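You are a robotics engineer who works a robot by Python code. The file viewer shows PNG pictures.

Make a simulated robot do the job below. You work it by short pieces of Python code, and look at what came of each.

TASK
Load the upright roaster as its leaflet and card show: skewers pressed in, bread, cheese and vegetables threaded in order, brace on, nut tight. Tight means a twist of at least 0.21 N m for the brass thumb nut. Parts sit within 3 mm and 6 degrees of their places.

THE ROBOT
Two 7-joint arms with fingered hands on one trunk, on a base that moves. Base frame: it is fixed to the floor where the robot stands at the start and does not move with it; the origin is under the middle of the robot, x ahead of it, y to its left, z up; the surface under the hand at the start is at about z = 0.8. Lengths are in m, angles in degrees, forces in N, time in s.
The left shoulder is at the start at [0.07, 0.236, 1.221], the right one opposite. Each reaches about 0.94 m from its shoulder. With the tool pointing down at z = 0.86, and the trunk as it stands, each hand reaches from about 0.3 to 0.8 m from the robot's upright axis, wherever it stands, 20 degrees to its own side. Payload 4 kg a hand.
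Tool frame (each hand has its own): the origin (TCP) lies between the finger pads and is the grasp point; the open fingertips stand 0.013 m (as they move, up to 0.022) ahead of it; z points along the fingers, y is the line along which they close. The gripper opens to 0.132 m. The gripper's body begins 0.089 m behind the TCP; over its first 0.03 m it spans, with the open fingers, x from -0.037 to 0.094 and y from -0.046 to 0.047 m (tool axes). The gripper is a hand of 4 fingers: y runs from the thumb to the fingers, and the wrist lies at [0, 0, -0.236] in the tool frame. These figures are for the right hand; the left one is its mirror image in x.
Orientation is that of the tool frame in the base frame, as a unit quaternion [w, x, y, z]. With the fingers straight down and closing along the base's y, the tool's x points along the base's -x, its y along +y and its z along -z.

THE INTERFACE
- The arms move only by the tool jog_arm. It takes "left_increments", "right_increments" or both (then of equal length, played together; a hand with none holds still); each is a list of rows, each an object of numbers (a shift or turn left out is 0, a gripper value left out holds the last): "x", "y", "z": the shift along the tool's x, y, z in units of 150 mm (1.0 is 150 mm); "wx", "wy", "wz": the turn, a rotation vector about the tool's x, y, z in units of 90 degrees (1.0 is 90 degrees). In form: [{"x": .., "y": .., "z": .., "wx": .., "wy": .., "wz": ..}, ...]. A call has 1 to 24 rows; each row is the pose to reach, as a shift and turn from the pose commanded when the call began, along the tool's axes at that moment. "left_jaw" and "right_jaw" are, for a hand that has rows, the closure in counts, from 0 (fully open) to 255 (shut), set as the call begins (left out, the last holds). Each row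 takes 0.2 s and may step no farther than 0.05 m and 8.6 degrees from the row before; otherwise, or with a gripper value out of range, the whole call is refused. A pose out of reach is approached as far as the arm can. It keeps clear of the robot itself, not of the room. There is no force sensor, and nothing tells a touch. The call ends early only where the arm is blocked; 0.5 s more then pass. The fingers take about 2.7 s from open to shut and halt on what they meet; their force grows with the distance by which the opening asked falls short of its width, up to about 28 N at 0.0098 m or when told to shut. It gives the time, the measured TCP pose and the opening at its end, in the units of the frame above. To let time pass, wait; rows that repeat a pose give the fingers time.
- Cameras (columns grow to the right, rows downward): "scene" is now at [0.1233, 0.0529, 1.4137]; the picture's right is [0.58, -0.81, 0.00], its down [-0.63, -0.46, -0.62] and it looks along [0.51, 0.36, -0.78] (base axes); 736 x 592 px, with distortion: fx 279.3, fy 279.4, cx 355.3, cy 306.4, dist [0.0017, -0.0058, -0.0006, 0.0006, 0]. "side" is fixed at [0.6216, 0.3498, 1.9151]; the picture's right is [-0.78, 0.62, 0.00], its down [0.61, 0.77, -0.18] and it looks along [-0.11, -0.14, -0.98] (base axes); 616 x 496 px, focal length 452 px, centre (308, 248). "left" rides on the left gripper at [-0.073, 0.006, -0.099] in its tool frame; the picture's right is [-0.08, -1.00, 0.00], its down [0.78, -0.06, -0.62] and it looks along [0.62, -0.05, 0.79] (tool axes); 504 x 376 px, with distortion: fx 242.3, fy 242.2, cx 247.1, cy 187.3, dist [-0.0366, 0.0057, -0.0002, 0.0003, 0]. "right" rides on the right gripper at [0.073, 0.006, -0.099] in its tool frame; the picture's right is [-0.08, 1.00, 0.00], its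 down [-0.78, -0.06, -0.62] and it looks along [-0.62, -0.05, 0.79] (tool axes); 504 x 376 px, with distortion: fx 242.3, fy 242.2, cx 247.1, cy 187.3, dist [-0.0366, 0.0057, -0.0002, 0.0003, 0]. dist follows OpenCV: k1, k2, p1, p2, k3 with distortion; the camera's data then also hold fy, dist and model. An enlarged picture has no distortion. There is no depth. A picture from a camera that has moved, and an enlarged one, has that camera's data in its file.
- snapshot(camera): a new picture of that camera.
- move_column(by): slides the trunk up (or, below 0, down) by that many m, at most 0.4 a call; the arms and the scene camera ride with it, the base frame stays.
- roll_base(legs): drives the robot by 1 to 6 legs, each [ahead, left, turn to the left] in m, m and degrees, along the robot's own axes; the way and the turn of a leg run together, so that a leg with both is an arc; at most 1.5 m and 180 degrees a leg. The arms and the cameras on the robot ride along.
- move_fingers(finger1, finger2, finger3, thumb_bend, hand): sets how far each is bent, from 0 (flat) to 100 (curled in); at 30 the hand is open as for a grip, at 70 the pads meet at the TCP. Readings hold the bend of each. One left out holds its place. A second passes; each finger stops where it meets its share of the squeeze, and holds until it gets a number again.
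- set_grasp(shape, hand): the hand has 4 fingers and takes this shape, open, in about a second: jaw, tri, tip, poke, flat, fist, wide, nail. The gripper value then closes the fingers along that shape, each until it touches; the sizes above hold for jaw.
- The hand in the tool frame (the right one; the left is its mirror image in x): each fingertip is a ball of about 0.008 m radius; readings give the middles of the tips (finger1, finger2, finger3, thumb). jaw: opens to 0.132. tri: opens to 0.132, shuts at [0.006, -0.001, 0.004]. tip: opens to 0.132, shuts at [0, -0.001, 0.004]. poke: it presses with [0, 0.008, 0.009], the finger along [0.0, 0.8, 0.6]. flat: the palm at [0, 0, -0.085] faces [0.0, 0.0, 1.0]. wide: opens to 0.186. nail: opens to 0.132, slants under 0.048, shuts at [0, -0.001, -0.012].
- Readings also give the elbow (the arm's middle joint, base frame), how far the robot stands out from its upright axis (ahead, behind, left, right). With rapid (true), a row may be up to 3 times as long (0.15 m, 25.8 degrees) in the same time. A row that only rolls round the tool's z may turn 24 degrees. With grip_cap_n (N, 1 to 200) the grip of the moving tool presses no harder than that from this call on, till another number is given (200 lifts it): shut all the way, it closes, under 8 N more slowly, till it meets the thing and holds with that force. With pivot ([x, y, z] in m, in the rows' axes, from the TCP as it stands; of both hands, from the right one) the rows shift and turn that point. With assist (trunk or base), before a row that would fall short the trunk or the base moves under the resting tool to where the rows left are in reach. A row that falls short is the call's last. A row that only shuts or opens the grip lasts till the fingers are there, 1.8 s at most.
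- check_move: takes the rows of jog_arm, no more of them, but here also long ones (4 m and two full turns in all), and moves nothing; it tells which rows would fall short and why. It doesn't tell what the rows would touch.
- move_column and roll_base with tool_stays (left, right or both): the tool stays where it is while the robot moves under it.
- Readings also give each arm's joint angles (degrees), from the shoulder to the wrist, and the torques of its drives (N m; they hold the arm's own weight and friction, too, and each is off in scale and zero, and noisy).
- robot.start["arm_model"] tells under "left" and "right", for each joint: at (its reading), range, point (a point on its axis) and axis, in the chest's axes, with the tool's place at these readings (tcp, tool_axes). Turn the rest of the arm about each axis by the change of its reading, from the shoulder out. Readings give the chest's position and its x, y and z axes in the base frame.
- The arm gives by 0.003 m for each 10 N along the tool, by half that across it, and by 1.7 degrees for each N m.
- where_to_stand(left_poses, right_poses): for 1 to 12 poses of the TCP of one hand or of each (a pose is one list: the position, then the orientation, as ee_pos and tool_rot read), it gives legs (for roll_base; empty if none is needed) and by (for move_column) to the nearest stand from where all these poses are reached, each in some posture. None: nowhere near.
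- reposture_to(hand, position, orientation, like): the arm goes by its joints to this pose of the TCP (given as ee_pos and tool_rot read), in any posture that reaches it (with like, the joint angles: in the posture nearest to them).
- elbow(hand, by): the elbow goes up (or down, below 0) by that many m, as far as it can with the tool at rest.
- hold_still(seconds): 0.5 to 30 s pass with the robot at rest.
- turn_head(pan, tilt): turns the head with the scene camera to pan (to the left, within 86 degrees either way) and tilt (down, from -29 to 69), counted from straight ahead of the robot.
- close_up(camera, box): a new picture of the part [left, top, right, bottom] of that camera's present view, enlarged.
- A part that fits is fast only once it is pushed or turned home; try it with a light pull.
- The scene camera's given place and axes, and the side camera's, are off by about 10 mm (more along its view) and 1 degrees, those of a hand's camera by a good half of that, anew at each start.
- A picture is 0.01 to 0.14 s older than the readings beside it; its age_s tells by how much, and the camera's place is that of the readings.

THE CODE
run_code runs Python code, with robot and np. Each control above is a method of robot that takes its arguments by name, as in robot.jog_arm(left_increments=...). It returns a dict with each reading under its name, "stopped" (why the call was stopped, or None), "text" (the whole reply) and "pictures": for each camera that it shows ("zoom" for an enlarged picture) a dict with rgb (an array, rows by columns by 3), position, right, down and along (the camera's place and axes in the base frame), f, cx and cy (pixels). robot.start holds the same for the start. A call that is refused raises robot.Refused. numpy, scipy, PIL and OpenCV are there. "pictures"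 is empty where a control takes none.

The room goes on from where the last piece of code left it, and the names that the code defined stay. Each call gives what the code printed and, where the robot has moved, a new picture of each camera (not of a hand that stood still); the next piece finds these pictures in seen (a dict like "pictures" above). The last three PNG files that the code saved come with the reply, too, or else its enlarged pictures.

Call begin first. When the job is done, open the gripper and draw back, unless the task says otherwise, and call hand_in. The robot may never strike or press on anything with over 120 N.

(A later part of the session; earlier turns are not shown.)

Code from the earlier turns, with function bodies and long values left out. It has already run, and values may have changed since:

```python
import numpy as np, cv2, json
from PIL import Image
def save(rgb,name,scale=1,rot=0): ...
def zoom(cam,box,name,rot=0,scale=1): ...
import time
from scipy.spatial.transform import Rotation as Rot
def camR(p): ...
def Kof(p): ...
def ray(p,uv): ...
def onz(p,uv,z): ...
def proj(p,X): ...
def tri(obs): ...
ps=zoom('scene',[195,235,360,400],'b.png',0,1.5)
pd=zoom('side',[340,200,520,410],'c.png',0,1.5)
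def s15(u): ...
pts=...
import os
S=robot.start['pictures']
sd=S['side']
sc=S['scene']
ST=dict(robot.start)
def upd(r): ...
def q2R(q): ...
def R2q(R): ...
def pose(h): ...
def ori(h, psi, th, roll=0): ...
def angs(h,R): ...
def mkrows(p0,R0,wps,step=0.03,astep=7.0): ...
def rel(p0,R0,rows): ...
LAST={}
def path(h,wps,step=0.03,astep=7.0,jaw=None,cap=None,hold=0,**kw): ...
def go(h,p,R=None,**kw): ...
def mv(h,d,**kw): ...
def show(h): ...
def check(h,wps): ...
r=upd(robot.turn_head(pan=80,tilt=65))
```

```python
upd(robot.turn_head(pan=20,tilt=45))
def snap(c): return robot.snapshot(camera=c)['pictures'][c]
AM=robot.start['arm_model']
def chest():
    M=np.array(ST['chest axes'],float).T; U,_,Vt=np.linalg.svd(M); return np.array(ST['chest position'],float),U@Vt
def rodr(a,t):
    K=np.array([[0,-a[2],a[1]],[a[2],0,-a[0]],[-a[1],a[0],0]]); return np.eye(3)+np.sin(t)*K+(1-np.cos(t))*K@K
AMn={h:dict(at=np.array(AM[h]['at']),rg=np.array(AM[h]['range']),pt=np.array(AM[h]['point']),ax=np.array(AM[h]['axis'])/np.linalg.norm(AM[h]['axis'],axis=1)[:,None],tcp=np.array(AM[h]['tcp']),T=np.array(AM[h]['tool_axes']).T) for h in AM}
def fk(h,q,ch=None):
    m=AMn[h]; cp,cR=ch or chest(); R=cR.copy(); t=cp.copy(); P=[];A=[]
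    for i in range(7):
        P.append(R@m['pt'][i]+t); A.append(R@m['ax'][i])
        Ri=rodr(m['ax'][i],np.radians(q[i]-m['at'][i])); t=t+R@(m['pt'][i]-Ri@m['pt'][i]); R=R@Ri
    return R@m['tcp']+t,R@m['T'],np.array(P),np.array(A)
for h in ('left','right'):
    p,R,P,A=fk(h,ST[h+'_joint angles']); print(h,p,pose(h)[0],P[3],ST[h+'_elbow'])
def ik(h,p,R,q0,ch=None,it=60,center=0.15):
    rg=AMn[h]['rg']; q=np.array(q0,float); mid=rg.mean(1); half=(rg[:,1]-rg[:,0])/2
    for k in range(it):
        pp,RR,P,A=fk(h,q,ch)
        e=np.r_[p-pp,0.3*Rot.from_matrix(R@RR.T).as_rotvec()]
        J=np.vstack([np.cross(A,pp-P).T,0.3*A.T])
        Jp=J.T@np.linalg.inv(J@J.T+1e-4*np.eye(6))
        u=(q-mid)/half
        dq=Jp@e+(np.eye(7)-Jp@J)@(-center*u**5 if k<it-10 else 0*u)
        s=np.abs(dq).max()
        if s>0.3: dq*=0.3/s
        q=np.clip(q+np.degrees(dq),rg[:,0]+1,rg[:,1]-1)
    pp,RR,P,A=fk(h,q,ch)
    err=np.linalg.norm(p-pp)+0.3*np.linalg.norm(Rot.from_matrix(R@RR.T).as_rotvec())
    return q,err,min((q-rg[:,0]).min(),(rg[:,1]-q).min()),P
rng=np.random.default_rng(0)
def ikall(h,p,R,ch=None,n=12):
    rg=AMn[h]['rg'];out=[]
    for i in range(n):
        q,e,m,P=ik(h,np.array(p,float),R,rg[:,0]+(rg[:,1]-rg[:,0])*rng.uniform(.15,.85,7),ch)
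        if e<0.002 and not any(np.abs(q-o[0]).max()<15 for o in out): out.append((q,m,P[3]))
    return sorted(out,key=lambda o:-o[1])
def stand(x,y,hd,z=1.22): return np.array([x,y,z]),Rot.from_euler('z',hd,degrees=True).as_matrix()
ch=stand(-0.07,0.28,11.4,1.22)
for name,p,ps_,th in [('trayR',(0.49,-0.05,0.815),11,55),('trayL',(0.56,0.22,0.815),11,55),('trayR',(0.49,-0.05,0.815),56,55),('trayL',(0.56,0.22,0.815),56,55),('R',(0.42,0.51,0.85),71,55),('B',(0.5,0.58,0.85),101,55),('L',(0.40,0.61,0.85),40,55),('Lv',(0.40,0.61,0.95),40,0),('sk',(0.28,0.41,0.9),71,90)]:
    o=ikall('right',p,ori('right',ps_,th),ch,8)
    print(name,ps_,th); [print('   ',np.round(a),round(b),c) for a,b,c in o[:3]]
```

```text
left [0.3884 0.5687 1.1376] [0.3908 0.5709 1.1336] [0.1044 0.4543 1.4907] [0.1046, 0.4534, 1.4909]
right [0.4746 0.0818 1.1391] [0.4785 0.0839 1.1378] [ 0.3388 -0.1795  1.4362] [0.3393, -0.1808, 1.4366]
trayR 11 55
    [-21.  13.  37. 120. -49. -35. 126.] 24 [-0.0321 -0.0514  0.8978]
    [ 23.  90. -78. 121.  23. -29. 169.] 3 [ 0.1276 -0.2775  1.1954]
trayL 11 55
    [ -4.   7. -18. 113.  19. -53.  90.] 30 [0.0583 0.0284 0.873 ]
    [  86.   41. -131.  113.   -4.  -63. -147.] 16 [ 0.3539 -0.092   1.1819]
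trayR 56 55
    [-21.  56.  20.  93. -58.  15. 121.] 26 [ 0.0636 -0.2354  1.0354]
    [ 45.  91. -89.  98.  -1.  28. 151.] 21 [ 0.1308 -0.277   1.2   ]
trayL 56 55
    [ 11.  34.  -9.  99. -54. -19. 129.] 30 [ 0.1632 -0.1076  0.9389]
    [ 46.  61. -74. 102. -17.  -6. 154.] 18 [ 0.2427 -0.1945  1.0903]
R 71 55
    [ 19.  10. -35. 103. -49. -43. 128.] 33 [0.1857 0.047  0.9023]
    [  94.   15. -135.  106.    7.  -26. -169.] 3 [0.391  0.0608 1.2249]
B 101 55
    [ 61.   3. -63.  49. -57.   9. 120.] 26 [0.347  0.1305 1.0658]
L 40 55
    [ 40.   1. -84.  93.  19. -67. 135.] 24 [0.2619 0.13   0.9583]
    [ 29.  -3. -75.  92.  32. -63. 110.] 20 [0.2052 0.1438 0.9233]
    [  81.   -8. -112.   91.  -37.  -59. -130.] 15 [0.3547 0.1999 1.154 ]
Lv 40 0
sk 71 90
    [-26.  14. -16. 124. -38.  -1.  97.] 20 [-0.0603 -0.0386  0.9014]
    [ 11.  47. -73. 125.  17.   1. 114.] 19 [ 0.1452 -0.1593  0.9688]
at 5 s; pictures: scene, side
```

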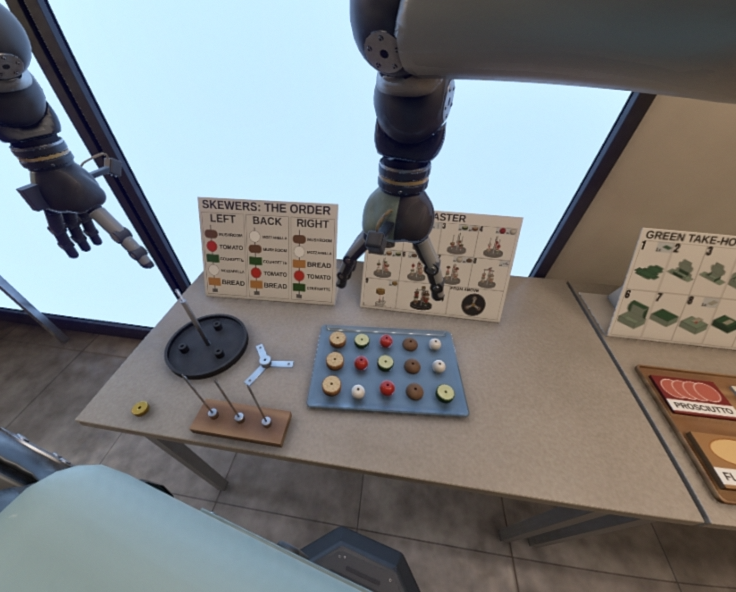

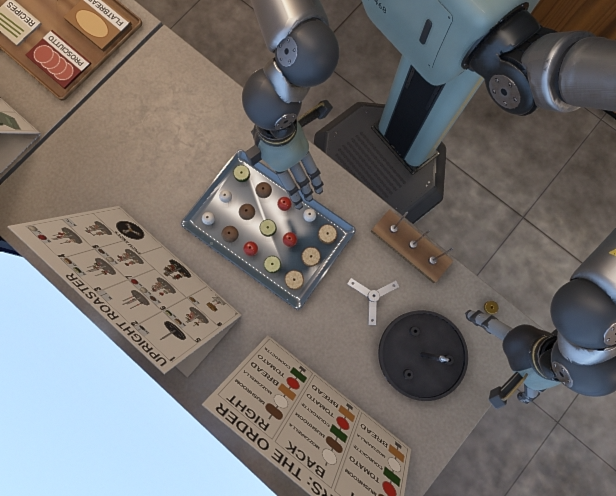

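```python
pl=snap('left'); sc=snap('scene')
for uv in [(150,253),(260,245),(380,235)]: print('cabinet',onz(pl,uv,0))
print('leg',onz(sc,(222,485),0),'base',[onz(sc,uv,0.15) for uv in [(305,548),(340,527),(400,550),(420,585)]])
print('edge',[onz(sc,uv,0.797) for uv in [(76,421),(400,478),(700,524)]])
```

```text
cabinet [-1.2523  1.2491  0.    ]
cabinet [-1.0753  0.3502  0.    ]
cabinet [-0.8909 -0.5689  0.    ]
leg [0.2277 0.6894 0.    ] base [array([0.1617, 0.2268, 0.15  ]), array([0.2572, 0.1349, 0.15  ]), array([ 0.2696, -0.0833,  0.15  ]), array([ 0.2068, -0.165 ,  0.15  ])]
edge [array([0.1661, 0.7144, 0.797 ]), array([0.3092, 0.0021, 0.797 ]), array([ 0.4178, -0.5277,  0.797 ])]
at 5 s; pictures: none, as the robot has not moved
```

```python
r=upd(robot.roll_base(legs=[[0,0,11.4],[0.005,0.375,0]])); print(r['text'])
upd(robot.turn_head(pan=0,tilt=48));
```

```text
time_s: 8.6
left_ee_pos: [0.2115, 0.9987, 1.1365]
left_tool_rot: [0.0, -0.094, 0.996, 0.0]
left_finger_gap: 0.1317
left_shape: jaw
left_bend: [30.0, 30.0, 30.0, 30.0]
left_fingertips: [[-0.0228, 0.0739, 0.0044], [-0.0002, 0.0748, 0.005], [0.0229, 0.0739, 0.0057], [-0.0001, -0.0761, 0.0033]]
left_joint angles: [-0.9, 142.6, -16.9, 99.4, -61.0, 48.8, -165.2]
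left_joint torques: [8.45, 14.33, 4.17, -5.53, 0.06, 0.06, 0.07]
left_elbow: [-0.0529, 0.8339, 1.4885]
right_ee_pos: [0.3893, 0.537, 1.1375]
right_tool_rot: [-0.001, -0.093, 0.996, -0.001]
right_finger_gap: 0.1323
right_shape: jaw
right_bend: [30.0, 30.0, 30.0, 30.0]
right_fingertips: [[0.0233, 0.0741, 0.005], [-0.0005, 0.0741, 0.0054], [-0.0233, 0.0742, 0.0051], [-0.0002, -0.0752, 0.0036]]
right_joint angles: [129.8, -3.9, -101.9, 79.5, -83.7, 41.6, 81.5]
right_joint torques: [17.76, 4.97, 8.0, -4.78, -0.04, 0.11, 0.15]
right_elbow: [0.3011, 0.2542, 1.4346]
trunk travel left (down, up): [-0.7, 0.24]
robot x, y, heading: [-0.0678, 0.3687, 10.9]
stands out: [0.527, 0.288, 0.651, 0.296]
chest position: [-0.0623, 0.3694, 1.2202]
chest axes: [[0.9821, 0.1881, -0.0026], [-0.1881, 0.9821, -0.0008], [0.0025, 0.0012, 1.0]]
head pan, tilt: [20.0, 45.0]
at 10 s; pictures: scene, right, left, side
```

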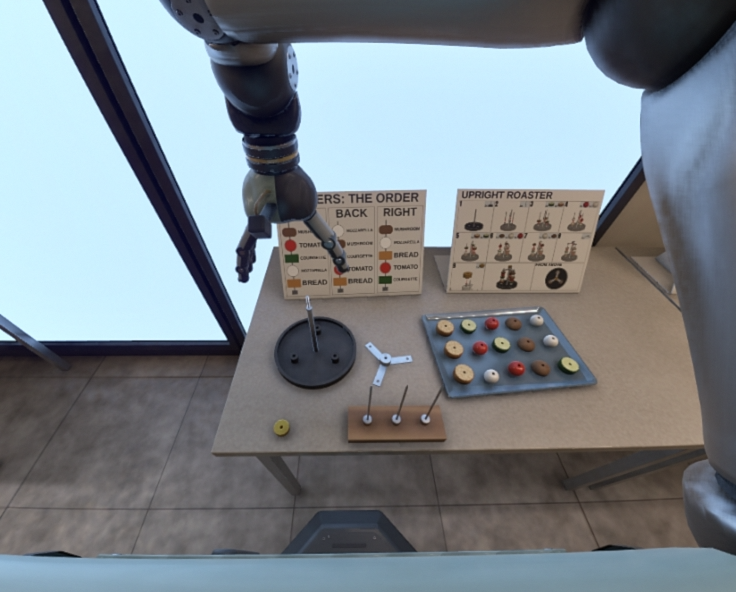

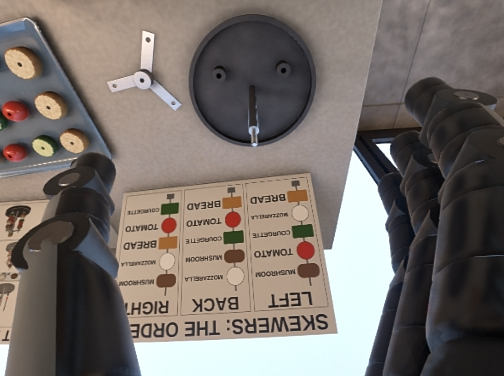

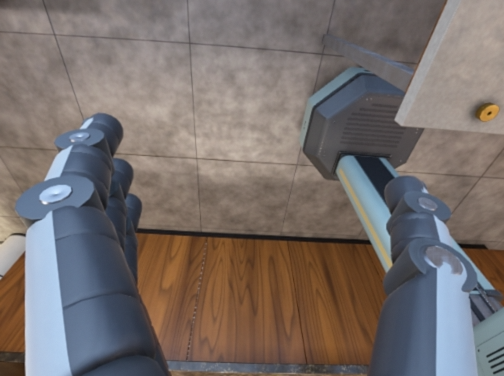

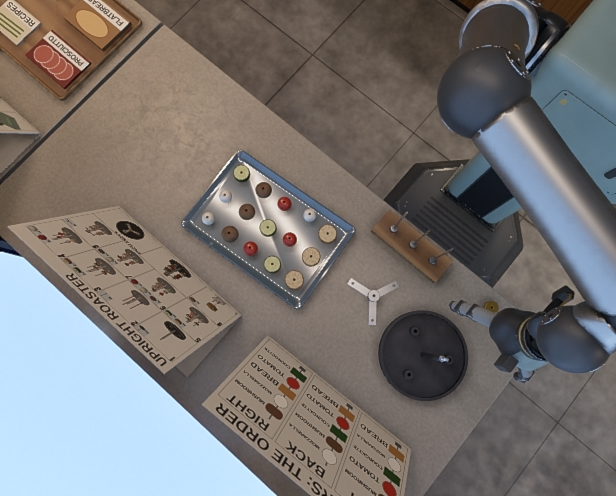

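```python
HD=11.4; cH,sH=np.cos(np.radians(HD)),np.sin(np.radians(HD))
def T(u,v,z): return np.array([cH*u-sH*v,sH*u+cH*v,z])
def Ti(p): return np.array([cH*p[0]+sH*p[1],-sH*p[0]+cH*p[1],p[2]])
for h,p,R in [('right',T(0.50,0.15,1.17),ori('right',HD+35,50)),('left',T(0.48,0.70,1.17),ori('left',HD-35,50))]:
    print(h); 
    for a,b,c in ikall(h,p,R,None,12)[:4]: print('   ',np.round(a),round(b),Ti(c))
print(check('right',[(T(0.48,0.2,1.19),None)]))
```

```text
right
    [ 113.   80.  -78.  137.  -65.    6. -149.] 7 [ 0.152  -0.2005  1.261 ]
    [  -6.  106.   33.  138.  -48.    8. -147.] 6 [ 0.1105 -0.1925  1.3283]
    [   7.  118.   11.  138.  -32.    9. -145.] 6 [ 0.0812 -0.1656  1.3931]
    [ 162.  -18.  132.  137.   74.    5. -132.] 5 [0.203  0.2217 1.5337]
left
    [  35.  126.  -26.  134.  -23.   23. -160.] 10 [-0.003   0.8993  1.3935]
    [ 159.   -3.  118.  131.   76.   16. -143.] 8 [0.2174 0.6167 1.5407]
    [  93.   98.  -59.  132.  -64.   18. -166.] 6 [0.0586 0.956  1.2356]
    [ -24.   82.   65.  132.  -74.   16. -168.] 4 [0.0884 0.9562 1.1982]
every row is in reach
right fingertips at the last pose, as now bent (base frame): [[0.394, 0.356, 1.185], [0.417, 0.361, 1.185], [0.439, 0.365, 1.185], [0.445, 0.214, 1.187]]
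at 10 s; pictures: scene, side
```

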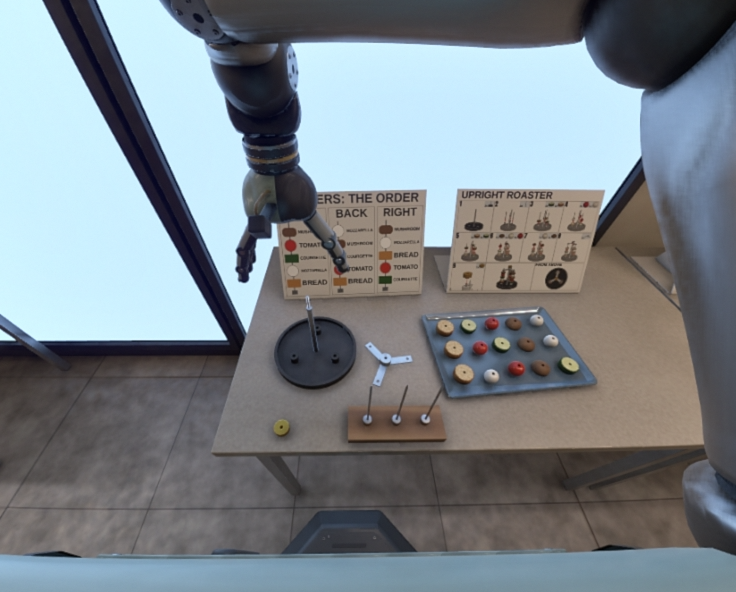

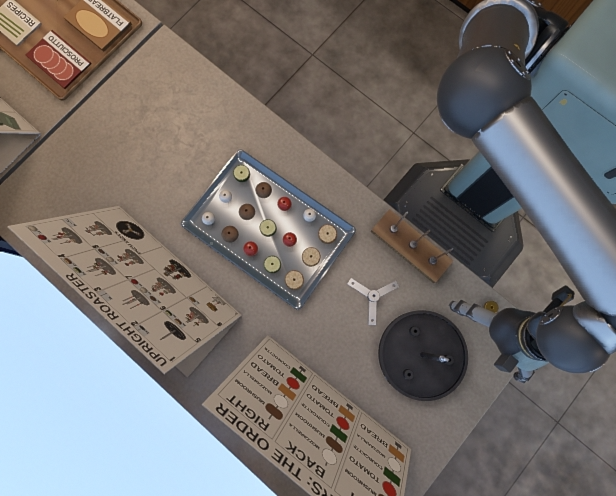

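```python
cp,cR=chest()
keys=[('trayR',T(0.48,-0.145,0.815),0,55),('trayR',T(0.48,-0.145,0.815),45,55),('trayL',T(0.61,0.10,0.815),45,55),('trayL',T(0.48,0.10,0.815),0,55),('hi',T(0.5,0.2,1.04),45,55),('R',T(0.517,0.418,0.85),60,55),('Rhi',T(0.517,0.418,1.02),60,55),('B',T(0.604,0.468,0.85),90,55),('Bhi',T(0.604,0.468,1.02),90,55),('L',T(0.517,0.518,0.85),10,55),('Lhi',T(0.517,0.518,1.02),10,55),('Cv',T(0.546,0.468,1.0),90,0),('sk',T(0.356,0.286,0.9),45,90),('skB',T(0.604,0.468,0.92),90,90)]
for zc in (1.22,1.34):
    print('--',zc)
    for n,p,a,t in keys:
        q,e,m,P=ik('right',p,ori('right',HD+a,t),[20,35,-30,100,-35,-20,125],(np.array([cp[0],cp[1],zc]),cR),it=100)
        print(n,a,t,np.round(q),round(e,3),round(m),Ti(P[3]))
```

```text
-- 1.22
trayR 0 55 [-19.  20.  46. 109. -58. -26. 127.] 0.0 26 [-0.0085 -0.0012  0.9113]
trayR 45 55 [-20.  67.  14.  78. -55.  31. 116.] 0.0 29 [ 0.0557 -0.1842  1.0865]
trayL 45 55 [ 10.  43.  -7.  93. -56.  -6. 128.] 0.0 28 [ 0.1477 -0.0998  0.9748]
trayL 0 55 [-29.  30.  -8. 132.   7. -46. 115.] 0.0 12 [-0.0474 -0.0331  0.9418]
hi 45 55 [ 21.  60.  -4. 139. -68. -12. 171.] 0.063 1 [ 0.1654 -0.1639  1.069 ]
R 60 55 [ 14.  20. -27. 112. -57. -36. 133.] 0.0 27 [0.1837 0.0335 0.9053]
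Rhi 60 55 [ 44.  25. -34. 124. -78. -31. 171.] 0.038 1 [0.3158 0.0021 1.0066]
B 90 55 [ 57.  18. -62.  68. -59.  10. 124.] 0.0 25 [0.3669 0.0543 1.0475]
Bhi 90 55 [ 72.  22. -62.  81. -64.  13. 144.] 0.0 20 [0.3951 0.0273 1.1343]
L 10 55 [  7. -15. -63.  96.  71. -45.  63.] 0.0 8 [0.1297 0.2543 0.8962]
Lhi 10 55 [  66.    2.  -91.  113.   41. -106.  137.] 0.0 9 [0.3923 0.1554 1.0756]
Cv 90 0 [ 112.  -10. -108.   67.  -79.   28.  166.] 0.0 5 [0.392  0.2231 1.339 ]
sk 45 90 [-21.  62. -51. 133.  27.  13. 112.] 0.0 11 [ 0.0245 -0.159   1.0434]
skB 90 90 [ 46.  18. -50.  62. -52.  38. 113.] 0.0 32 [0.3317 0.0516 0.9996]
-- 1.34
trayR 0 55 [-19.  18.  36.  92. -42. -16. 109.] 0.0 41 [-0.0092  0.0147  1.0249]
trayR 45 55 [  2.  61. -19.  56. -48.  38. 105.] 0.0 36 [ 0.1091 -0.1622  1.1646]
trayL 45 55 [ 10.  36. -12.  74. -49.  -1. 110.] 0.0 35 [ 0.1555 -0.0622  1.0655]
trayL 0 55 [-27.  25. -14. 112.  12. -29. 111.] 0.0 32 [-0.0439 -0.0038  1.0444]
hi 45 55 [ -1.  50.  -2. 132. -57. -20. 156.] 0.0 12 [ 0.0995 -0.1284  1.1156]
R 60 55 [  7.  17. -29.  96. -42. -27. 109.] 0.0 40 [0.1406 0.0514 1.0085]
Rhi 60 55 [ 23.  24. -31. 117. -62. -35. 148.] 0.0 22 [0.2244 0.0115 1.051 ]
B 90 55 [ 52.   9. -65.  44. -54.  16. 107.] 0.0 30 [0.3587 0.1077 1.1388]
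Bhi 90 55 [ 61.  20. -61.  73. -60.  10. 130.] 0.0 24 [0.375  0.0422 1.1889]
L 10 55 [ 11.  -6. -71.  81.  57. -42.  96.] 0.0 17 [0.1528 0.2032 1.0066]
Lhi 10 55 [  62.    2. -107.  105.   54.  -95.  138.] 0.0 20 [0.3776 0.1549 1.1669]
Cv 90 0 [  95.   -9. -104.   64.  -79.   11.  163.] 0.0 5 [0.4134 0.221  1.3607]
sk 45 90 [-27.  45. -40. 110.  12.  27. 107.] 0.0 34 [-0.021  -0.0941  1.0978]
skB 90 90 [ 51.   8. -73.  31. -39.  62. 108.] 0.0 29 [0.3513 0.1176 1.1276]
at 10 s; pictures: none, as the robot has not moved
```

```python
upd(robot.move_column(by=0.11))
go('right',T(0.48,0.15,1.2),step=0.045); show('right')
def repost(h,p,R,like):
    q,e,m,P=ik(h,np.array(p),R,like,it=100); print('ik',np.round(q),round(e,4),round(m),Ti(P[3]))
    r=upd(robot.reposture_to(hand=h,position=[float(a) for a in p],orientation=R2q(R),like=[float(a) for a in q])); show(h); return r
repost('right',T(0.56,0.12,1.12),ori('right',HD+45,55),[0,50,-10,120,-55,-20,150])
repost('left',T(0.52,0.78,1.12),ori('left',HD-50,55),[0,50,-10,120,-55,-20,150]);
```

```text
right [0.4347 0.2388 1.1985] (np.float64(-169.09), np.float64(0.1), np.float64(0.13)) gap 0.1323 q [143.5, 37.9, -127.4, 115.7, -72.1, 35.8, 69.7] t 13.6
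ik [ 16.  63.  -3. 122. -62.  -3. 165.] 0.0 7 [ 0.1465 -0.1762  1.1874]
right [0.5237 0.2279 1.1198] (np.float64(56.09), np.float64(54.72), np.float64(-0.14)) gap 0.1323 q [14.8, 64.1, -1.7, 122.2, -61.0, -2.7, 165.3] t 19.4
ik [-22.  72.  36. 105. -65.  24. 143.] 0.0 19 [0.0733 0.9418 1.2383]
left [0.356  0.867  1.1198] (np.float64(-38.6), np.float64(54.72), np.float64(-0.12)) gap 0.1317 q [-21.5, 71.2, 37.1, 106.3, -66.1, 22.8, 143.6] t 26.6
at 27 s; pictures: scene, right, left, side
```

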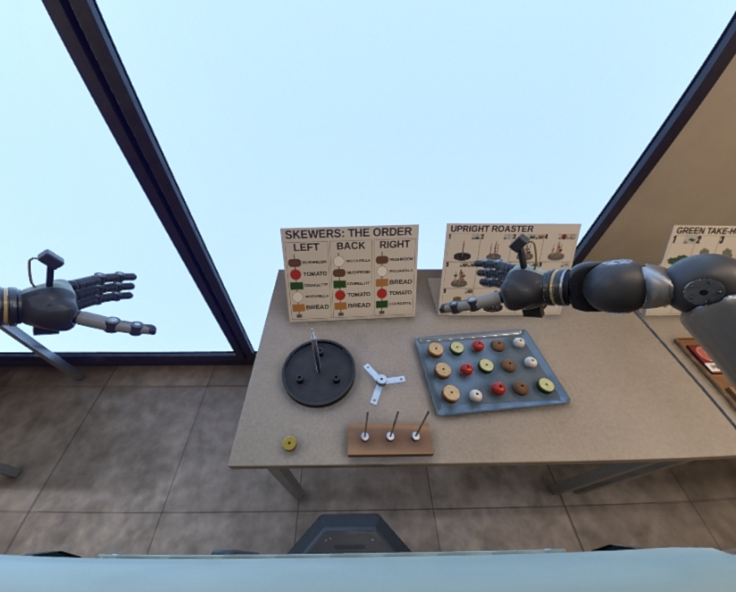

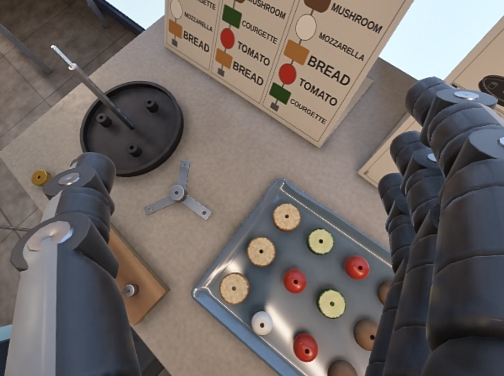

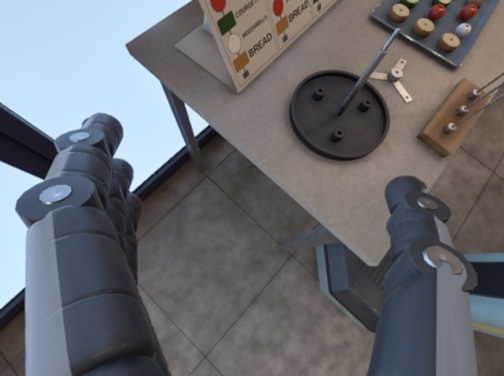

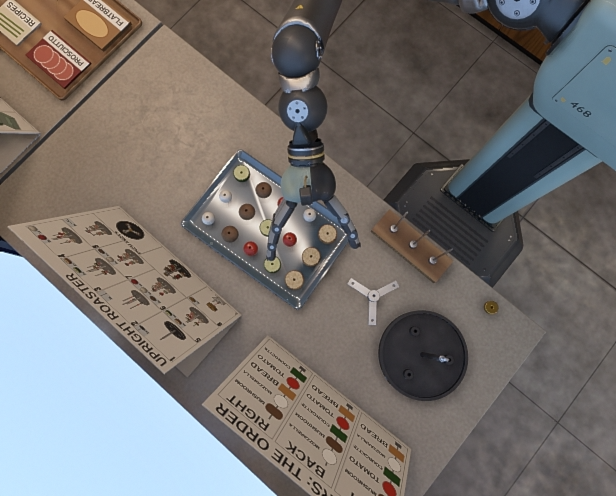

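```python
def grip(h,val,cap=None,n=1):
    a={h+'_increments':[dict(x=0.0)]*n,h+'_jaw':int(val)}
    if cap is not None: a['grip_cap_n']=cap
    r=upd(robot.jog_arm(**a)); LAST['r']=r; return r
def fing(h): print(ST[h+'_shape'],'gap',ST[h+'_finger_gap'],ST[h+'_bend'],ST[h+'_fingertips'])
def zp(cam,box): return robot.close_up(camera=cam,box=[int(round(b)) for b in box])['pictures']['zoom']
def sheet(ims,name,cols=3,w=500):
    ims=[Image.fromarray(np.asarray(i).astype(np.uint8)) for i in ims]
    ims=[i.resize((w,int(i.height*w/i.width)),Image.LANCZOS) for i in ims]
    H=max(i.height for i in ims); rows=(len(ims)+cols-1)//cols
    o=Image.new('RGB',(w*cols,H*rows))
    for k,i in enumerate(ims): o.paste(i,(w*(k%cols),H*(k//cols)))
    o.save(name)
out={}
for shp in ('jaw','tip','tri'):
    upd(robot.set_grasp(shape=shp,hand='right')); ims=[]
    for v in (175,255):
        grip('right',v,n=3); upd(robot.hold_still(seconds=1.0)); fing('right')
        ims+=[zp('side',[250,160,380,290])['rgb'],zp('scene',[425,225,565,340])['rgb'],snap('right')['rgb']]
    sheet(ims,shp+'.png')
```

```text
jaw gap 0.0414 [58.0, 58.0, 58.0, 58.0] [[0.0224, 0.0275, 0.0046], [0.0003, 0.0277, 0.0051], [-0.0228, 0.029, 0.005], [-0.0002, -0.0298, 0.0044]]
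jaw gap 0.0 [76.0, 67.0, 76.0, 71.0] [[0.023, -0.005, 0.0012], [0.0002, 0.012, 0.0073], [-0.0231, -0.0052, 0.0009], [0.0002, 0.0008, 0.0008]]
tip gap 0.0414 [1.0, 58.0, 1.0, 57.0] [[0.0229, 0.1023, -0.0116], [0.0002, 0.0285, 0.0056], [-0.0235, 0.101, -0.011], [0.0003, -0.0297, 0.0034]]
tip gap 0.0001 [27.0, 72.0, 23.0, 72.0] [[0.0227, 0.0789, 0.003], [0.0004, 0.004, 0.0051], [-0.0225, 0.0814, 0.0023], [-0.0007, -0.006, 0.0025]]
tri gap 0.0419 [58.0, 57.0, 0.0, 57.0] [[0.0238, 0.0281, 0.0053], [-0.0005, 0.0298, 0.0049], [-0.0225, 0.1029, -0.0122], [0.0006, -0.0303, 0.0035]]
tri gap 0.0 [80.0, 70.0, 18.0, 73.0] [[0.0231, -0.0142, -0.0055], [0.0, 0.0078, 0.0059], [-0.0234, 0.0865, -0.0005], [0.0002, -0.0016, 0.0006]]
at 54 s; pictures: scene, right, side, jaw.png, tip.png, tri.png
```

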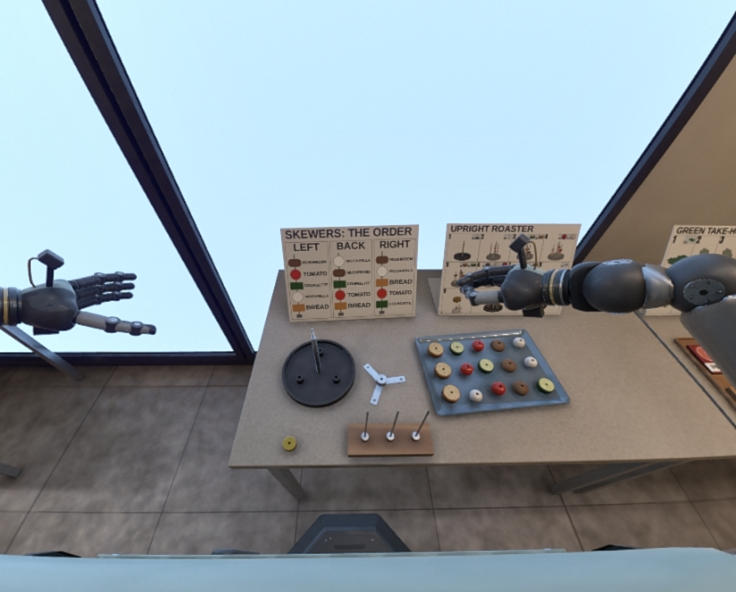

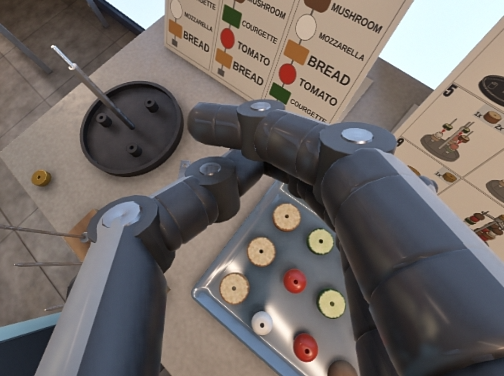

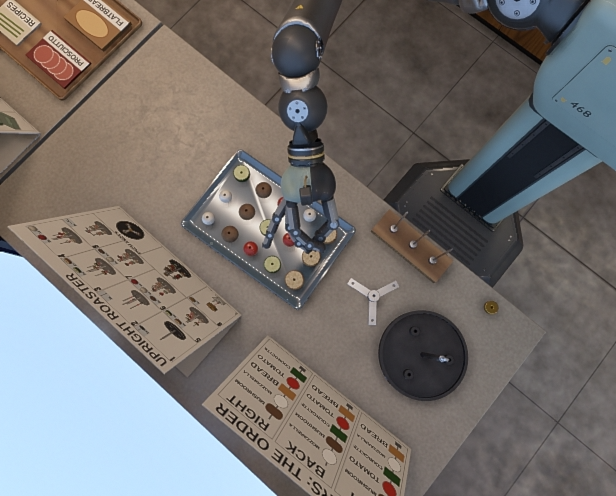

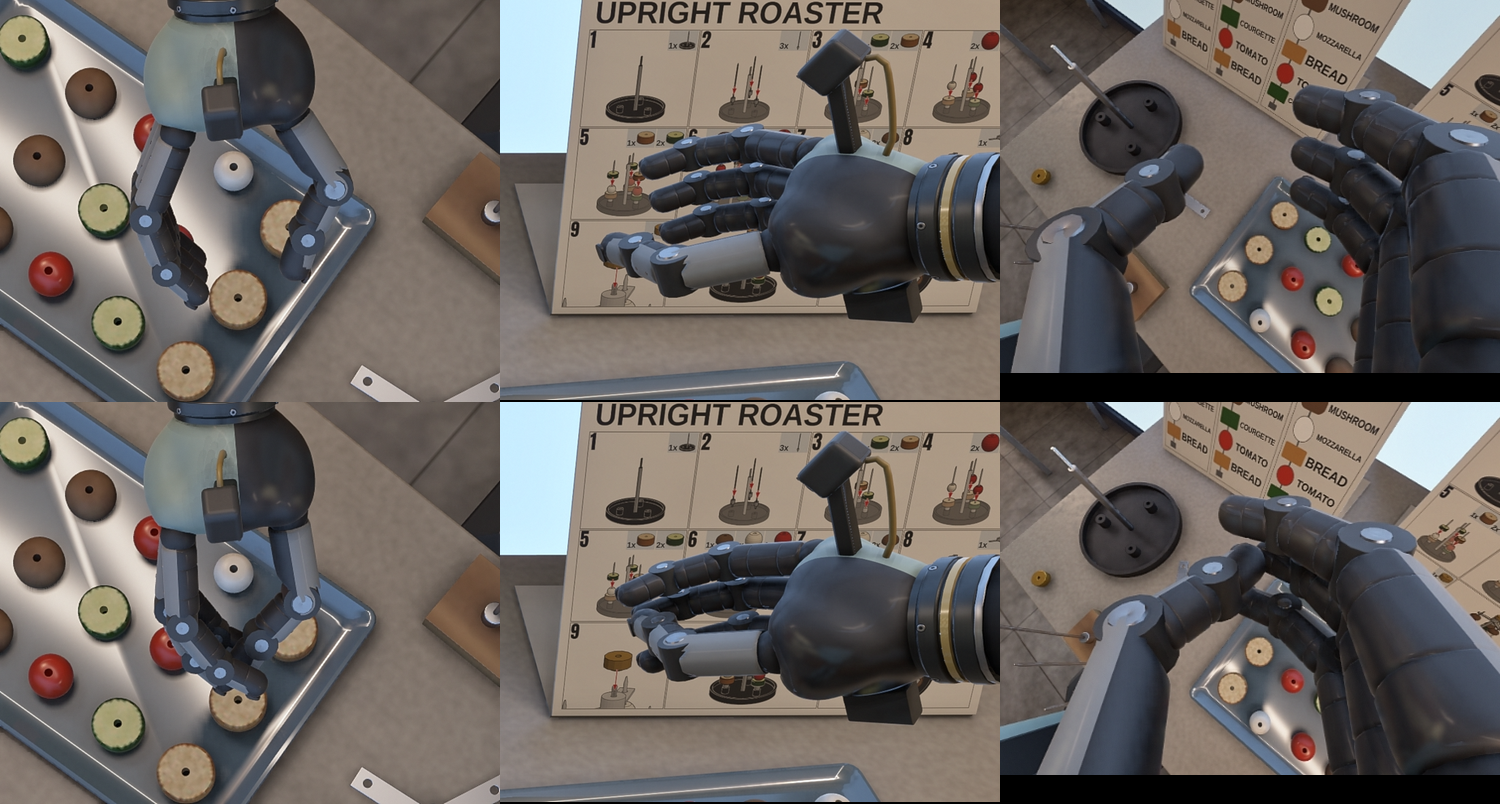

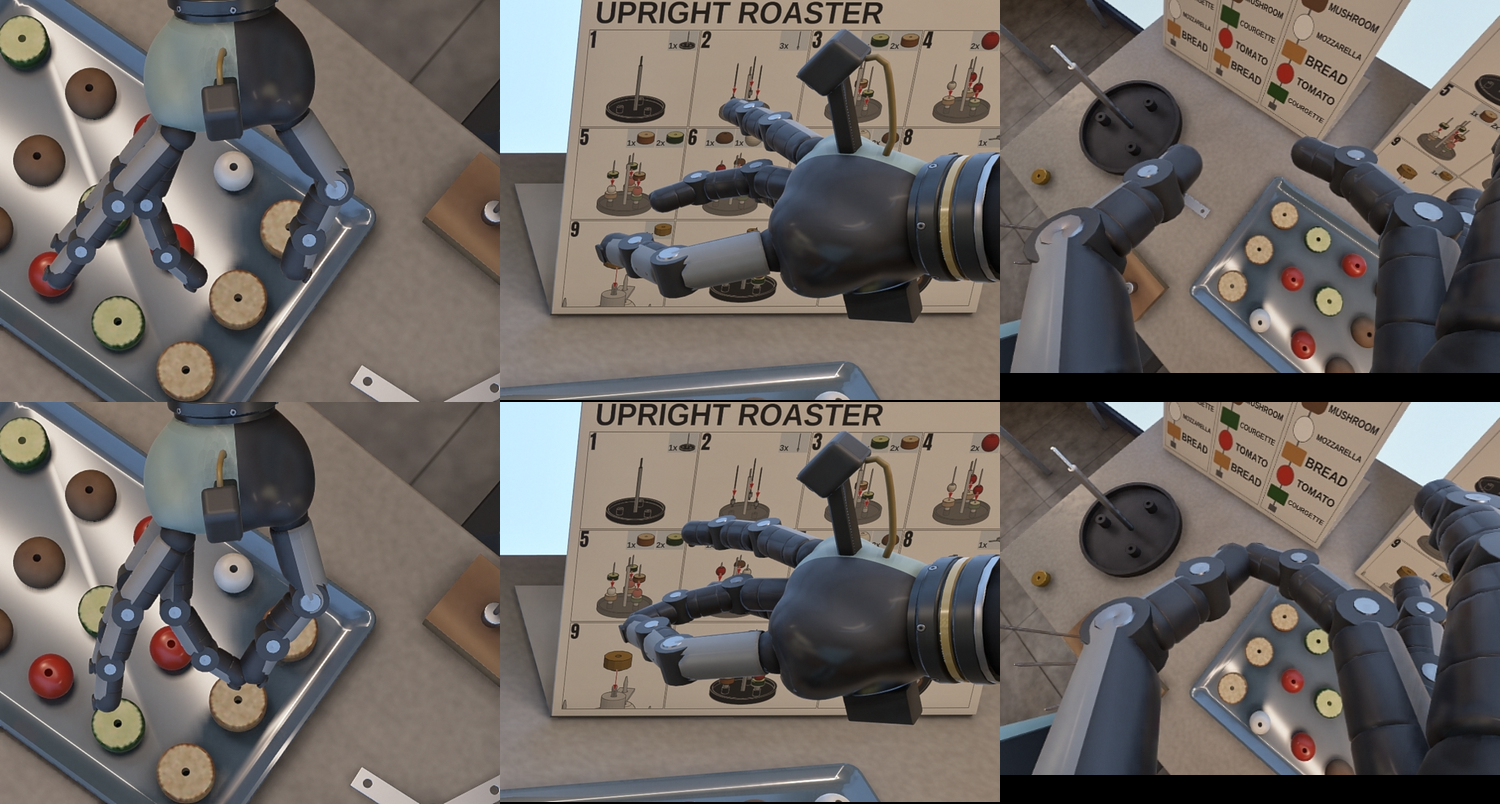

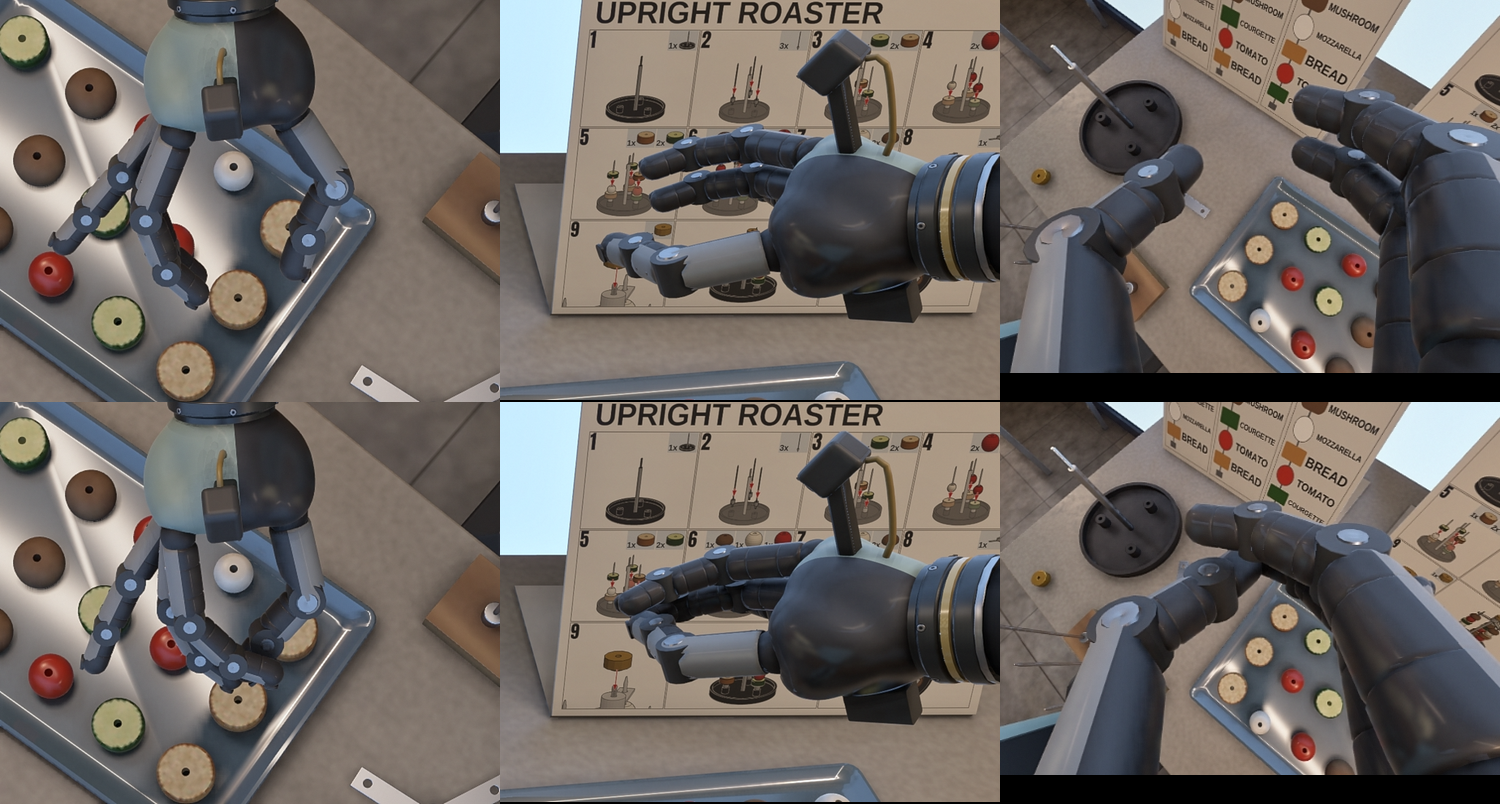

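```python
upd(robot.set_grasp(shape='jaw',hand='right'))
def mf(h,f1=None,f2=None,f3=None,t=None):
    a={k:float(v) for k,v in dict(finger1=f1,finger2=f2,finger3=f3,thumb_bend=t).items() if v is not None}
    r=upd(robot.move_fingers(hand=h,**a)); LAST['r']=r; return r
ims=[]
for c in [(0,55,100,55),(100,55,100,55),(100,64,100,64)]:
    r=mf('right',*c); fing('right'); upd(robot.hold_still(seconds=1.0)); fing('right')
    ims+=[zp('side',[250,160,380,290])['rgb'],zp('scene',[425,225,565,340])['rgb'],snap('right')['rgb']]
sheet(ims,'a.png')
print(r['text'])
```

```text
fingers gap 0.1406 [1.0, 50.0, 61.0, 38.0] [[0.0235, 0.1036, -0.0133], [-0.0004, 0.0401, 0.008], [-0.023, 0.0214, 0.0093], [-0.0004, -0.0491, 0.0078]]
fingers gap 0.1257 [1.0, 55.0, 85.0, 55.0] [[0.0235, 0.1036, -0.0133], [-0.0001, 0.0329, 0.0048], [-0.0233, -0.0175, -0.0135], [0.0002, -0.0347, 0.0047]]
fingers gap 0.0726 [44.0, 55.0, 96.0, 55.0] [[0.0233, 0.049, 0.0118], [-0.0001, 0.0329, 0.0048], [-0.023, -0.0229, -0.0359], [0.0002, -0.0347, 0.0047]]
fingers gap 0.0246 [75.0, 55.0, 100.0, 55.0] [[0.0232, -0.0014, 0.0014], [-0.0001, 0.0329, 0.0048], [-0.0223, -0.0218, -0.0437], [0.0002, -0.0347, 0.0047]]
fingers gap 0.0187 [89.0, 64.0, 100.0, 39.0] [[0.0224, -0.021, -0.0214], [0.0004, 0.0178, 0.005], [-0.0223, -0.0218, -0.0437], [-0.0004, -0.0185, 0.0021]]
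fingers gap 0.0279 [98.0, 64.0, 100.0, 65.0] [[0.0228, -0.0233, -0.0396], [0.0004, 0.0178, 0.005], [-0.0223, -0.0218, -0.0437], [-0.0001, -0.0115, -0.005]]
time_s: 61.6
left_ee_pos: [0.3561, 0.867, 1.1198]
left_tool_rot: [0.434, 0.294, 0.838, -0.151]
left_finger_gap: 0.1317
left_shape: jaw
left_bend: [30.0, 30.0, 30.0, 30.0]
left_fingertips: [[-0.0228, 0.0739, 0.0044], [-0.0002, 0.0748, 0.005], [0.0229, 0.0739, 0.0057], [-0.0001, -0.0761, 0.0033]]
left_joint angles: [-21.5, 71.2, 37.1, 106.3, -66.1, 22.8, 143.6]
left_joint torques: [8.04, 17.37, 8.71, 1.97, 1.38, 0.54, 0.08]
left_elbow: [-0.115, 0.9383, 1.2329]
right_ee_pos: [0.5239, 0.2278, 1.1201]
right_tool_rot: [-0.217, 0.783, 0.418, 0.405]
right_finger_gap: 0.0187
right_shape: fingers
right_bend: [89.0, 64.0, 100.0, 39.0]
right_fingertips: [[0.0224, -0.021, -0.0214], [0.0004, 0.0178, 0.005], [-0.0223, -0.0218, -0.0437], [-0.0004, -0.0185, 0.0021]]
right_joint angles: [15.0, 64.2, -1.7, 122.1, -61.2, -2.6, 165.4]
right_joint torques: [10.7, 11.22, 10.66, 2.02, 1.62, 0.2, 0.3]
right_elbow: [0.1757, -0.1417, 1.1895]
trunk travel left (down, up): [-0.81, 0.13]
robot x, y, heading: [-0.0677, 0.3689, 10.9]
stands out: [0.589, 0.288, 0.635, 0.63]
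chest position: [-0.0633, 0.3703, 1.3296]
chest axes: [[0.9821, 0.1881, -0.0021], [-0.1881, 0.9822, -0.0004], [0.002, 0.0008, 1.0]]
head pan, tilt: [0.0, 47.9]
at 63 s; pictures: scene, right, side, a.png
```

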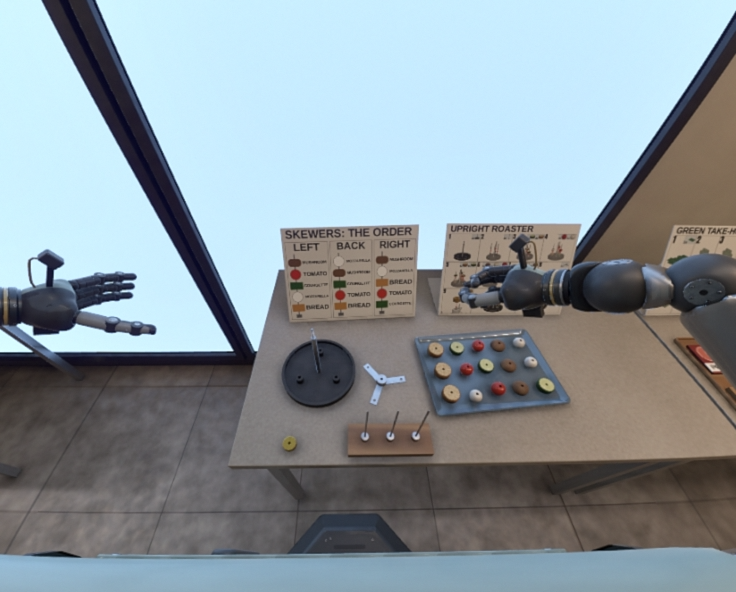

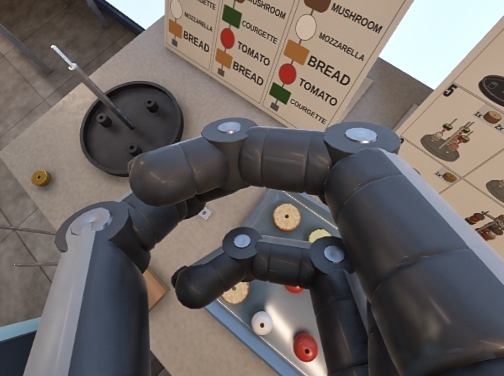

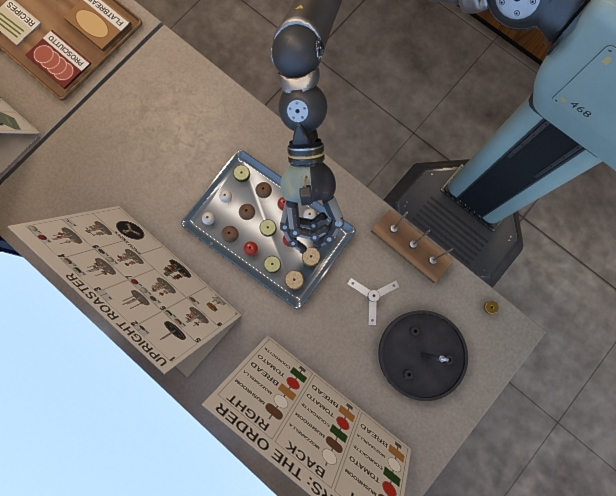

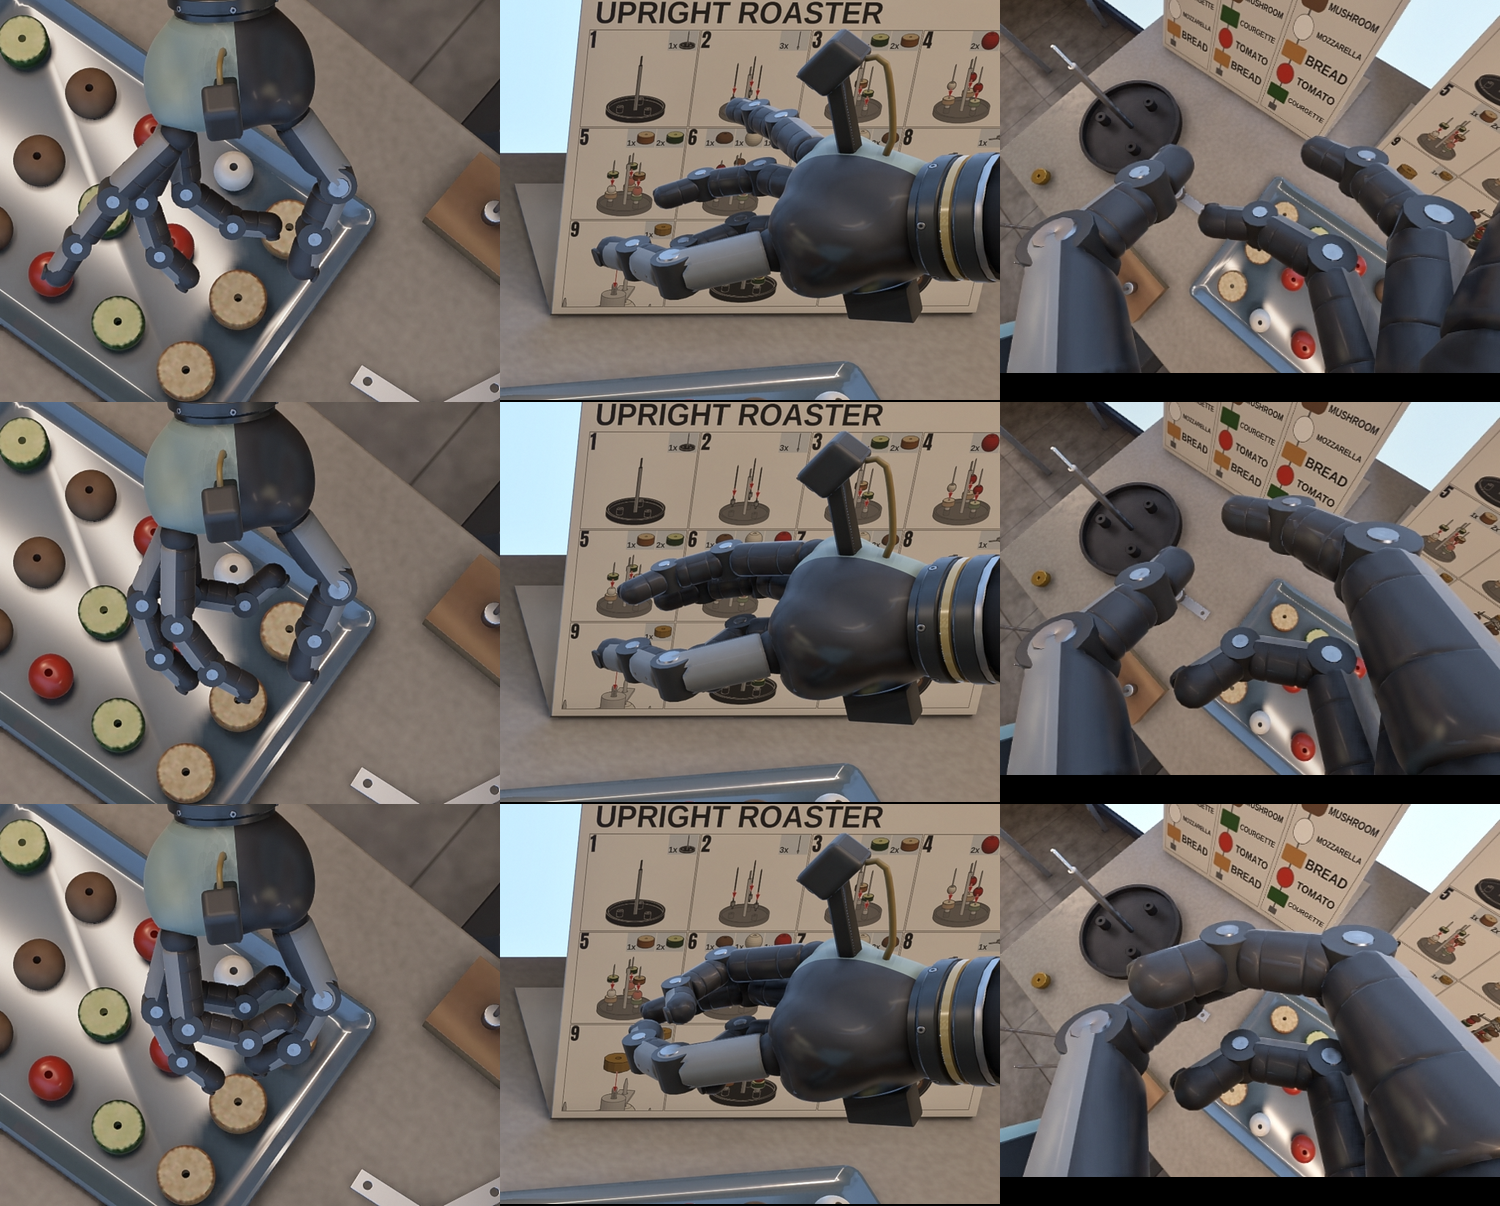

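```python
mf('right',30,30,None,30); upd(robot.hold_still(seconds=2)); upd(robot.set_grasp(shape='jaw',hand='right')); upd(robot.hold_still(seconds=2)); fing('right')
pd=zp('side',[170,140,370,320])
FP={'c04':(343,134),'u03':(433,200),'t02':(519,257),'m01':(626,305),'b00':(700,386),'m14':(274,226),'u13':(363,291),'c12':(452,360),'t11':(542,406),'b10':(631,480),'m24':(202,318),'u23':(292,384),'t22':(379,444),'c21':(471,512),'b20':(561,577)}
ZT=dict(b=0.82,c=0.817,t=0.83,m=0.828,u=0.82)
F0={k:onz(pd,s15(v),ZT[k[0]]) for k,v in FP.items()}
go('right',T(0.55,0.0,1.0),ori('right',HD+45,45)); show('right')
p=snap('right')
def overlay(p,pts,name,scale=2):
    im=cv2.resize(np.ascontiguousarray(p['rgb']).astype(np.uint8),None,fx=scale,fy=scale,interpolation=cv2.INTER_CUBIC)
    for k,X in pts.items():
        if (X-p['position'])@p['along']<0.02: continue
        u=(proj(p,X)+.5)*scale-.5
        if np.abs(u).max()>5000: continue
        u=(int(round(u[0])),int(round(u[1])))
        cv2.drawMarker(im,u,(0,255,0),cv2.MARKER_CROSS,9,1); cv2.putText(im,str(k),(u[0]+6,u[1]-6),cv2.FONT_HERSHEY_SIMPLEX,0.4,(0,255,255),1)
    if name: save(im,name)
    return im
overlay(p,F0,'a.png')
t0=time.time(); z=zp('right',[200,150,284,213]); print(time.time()-t0, z['f'],z['cx'],z['cy'],z['rgb'].shape)
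```

```text
jaw gap 0.1315 [30.0, 30.0, 30.0, 30.0] [[0.0225, 0.0746, 0.0053], [-0.0003, 0.0737, 0.0051], [-0.0234, 0.0731, 0.0049], [-0.0007, -0.0758, 0.0025]]
right [0.541  0.1082 0.9972] (np.float64(56.52), np.float64(45.48), np.float64(0.14)) gap 0.1315 q [2.2, 68.0, -0.8, 103.6, -58.6, 4.8, 143.9] t 70.5
0.9937083721160889 1443.6 282.3 222.8 (376, 504, 3)
at 70 s; pictures: scene, right, side, a.png
```

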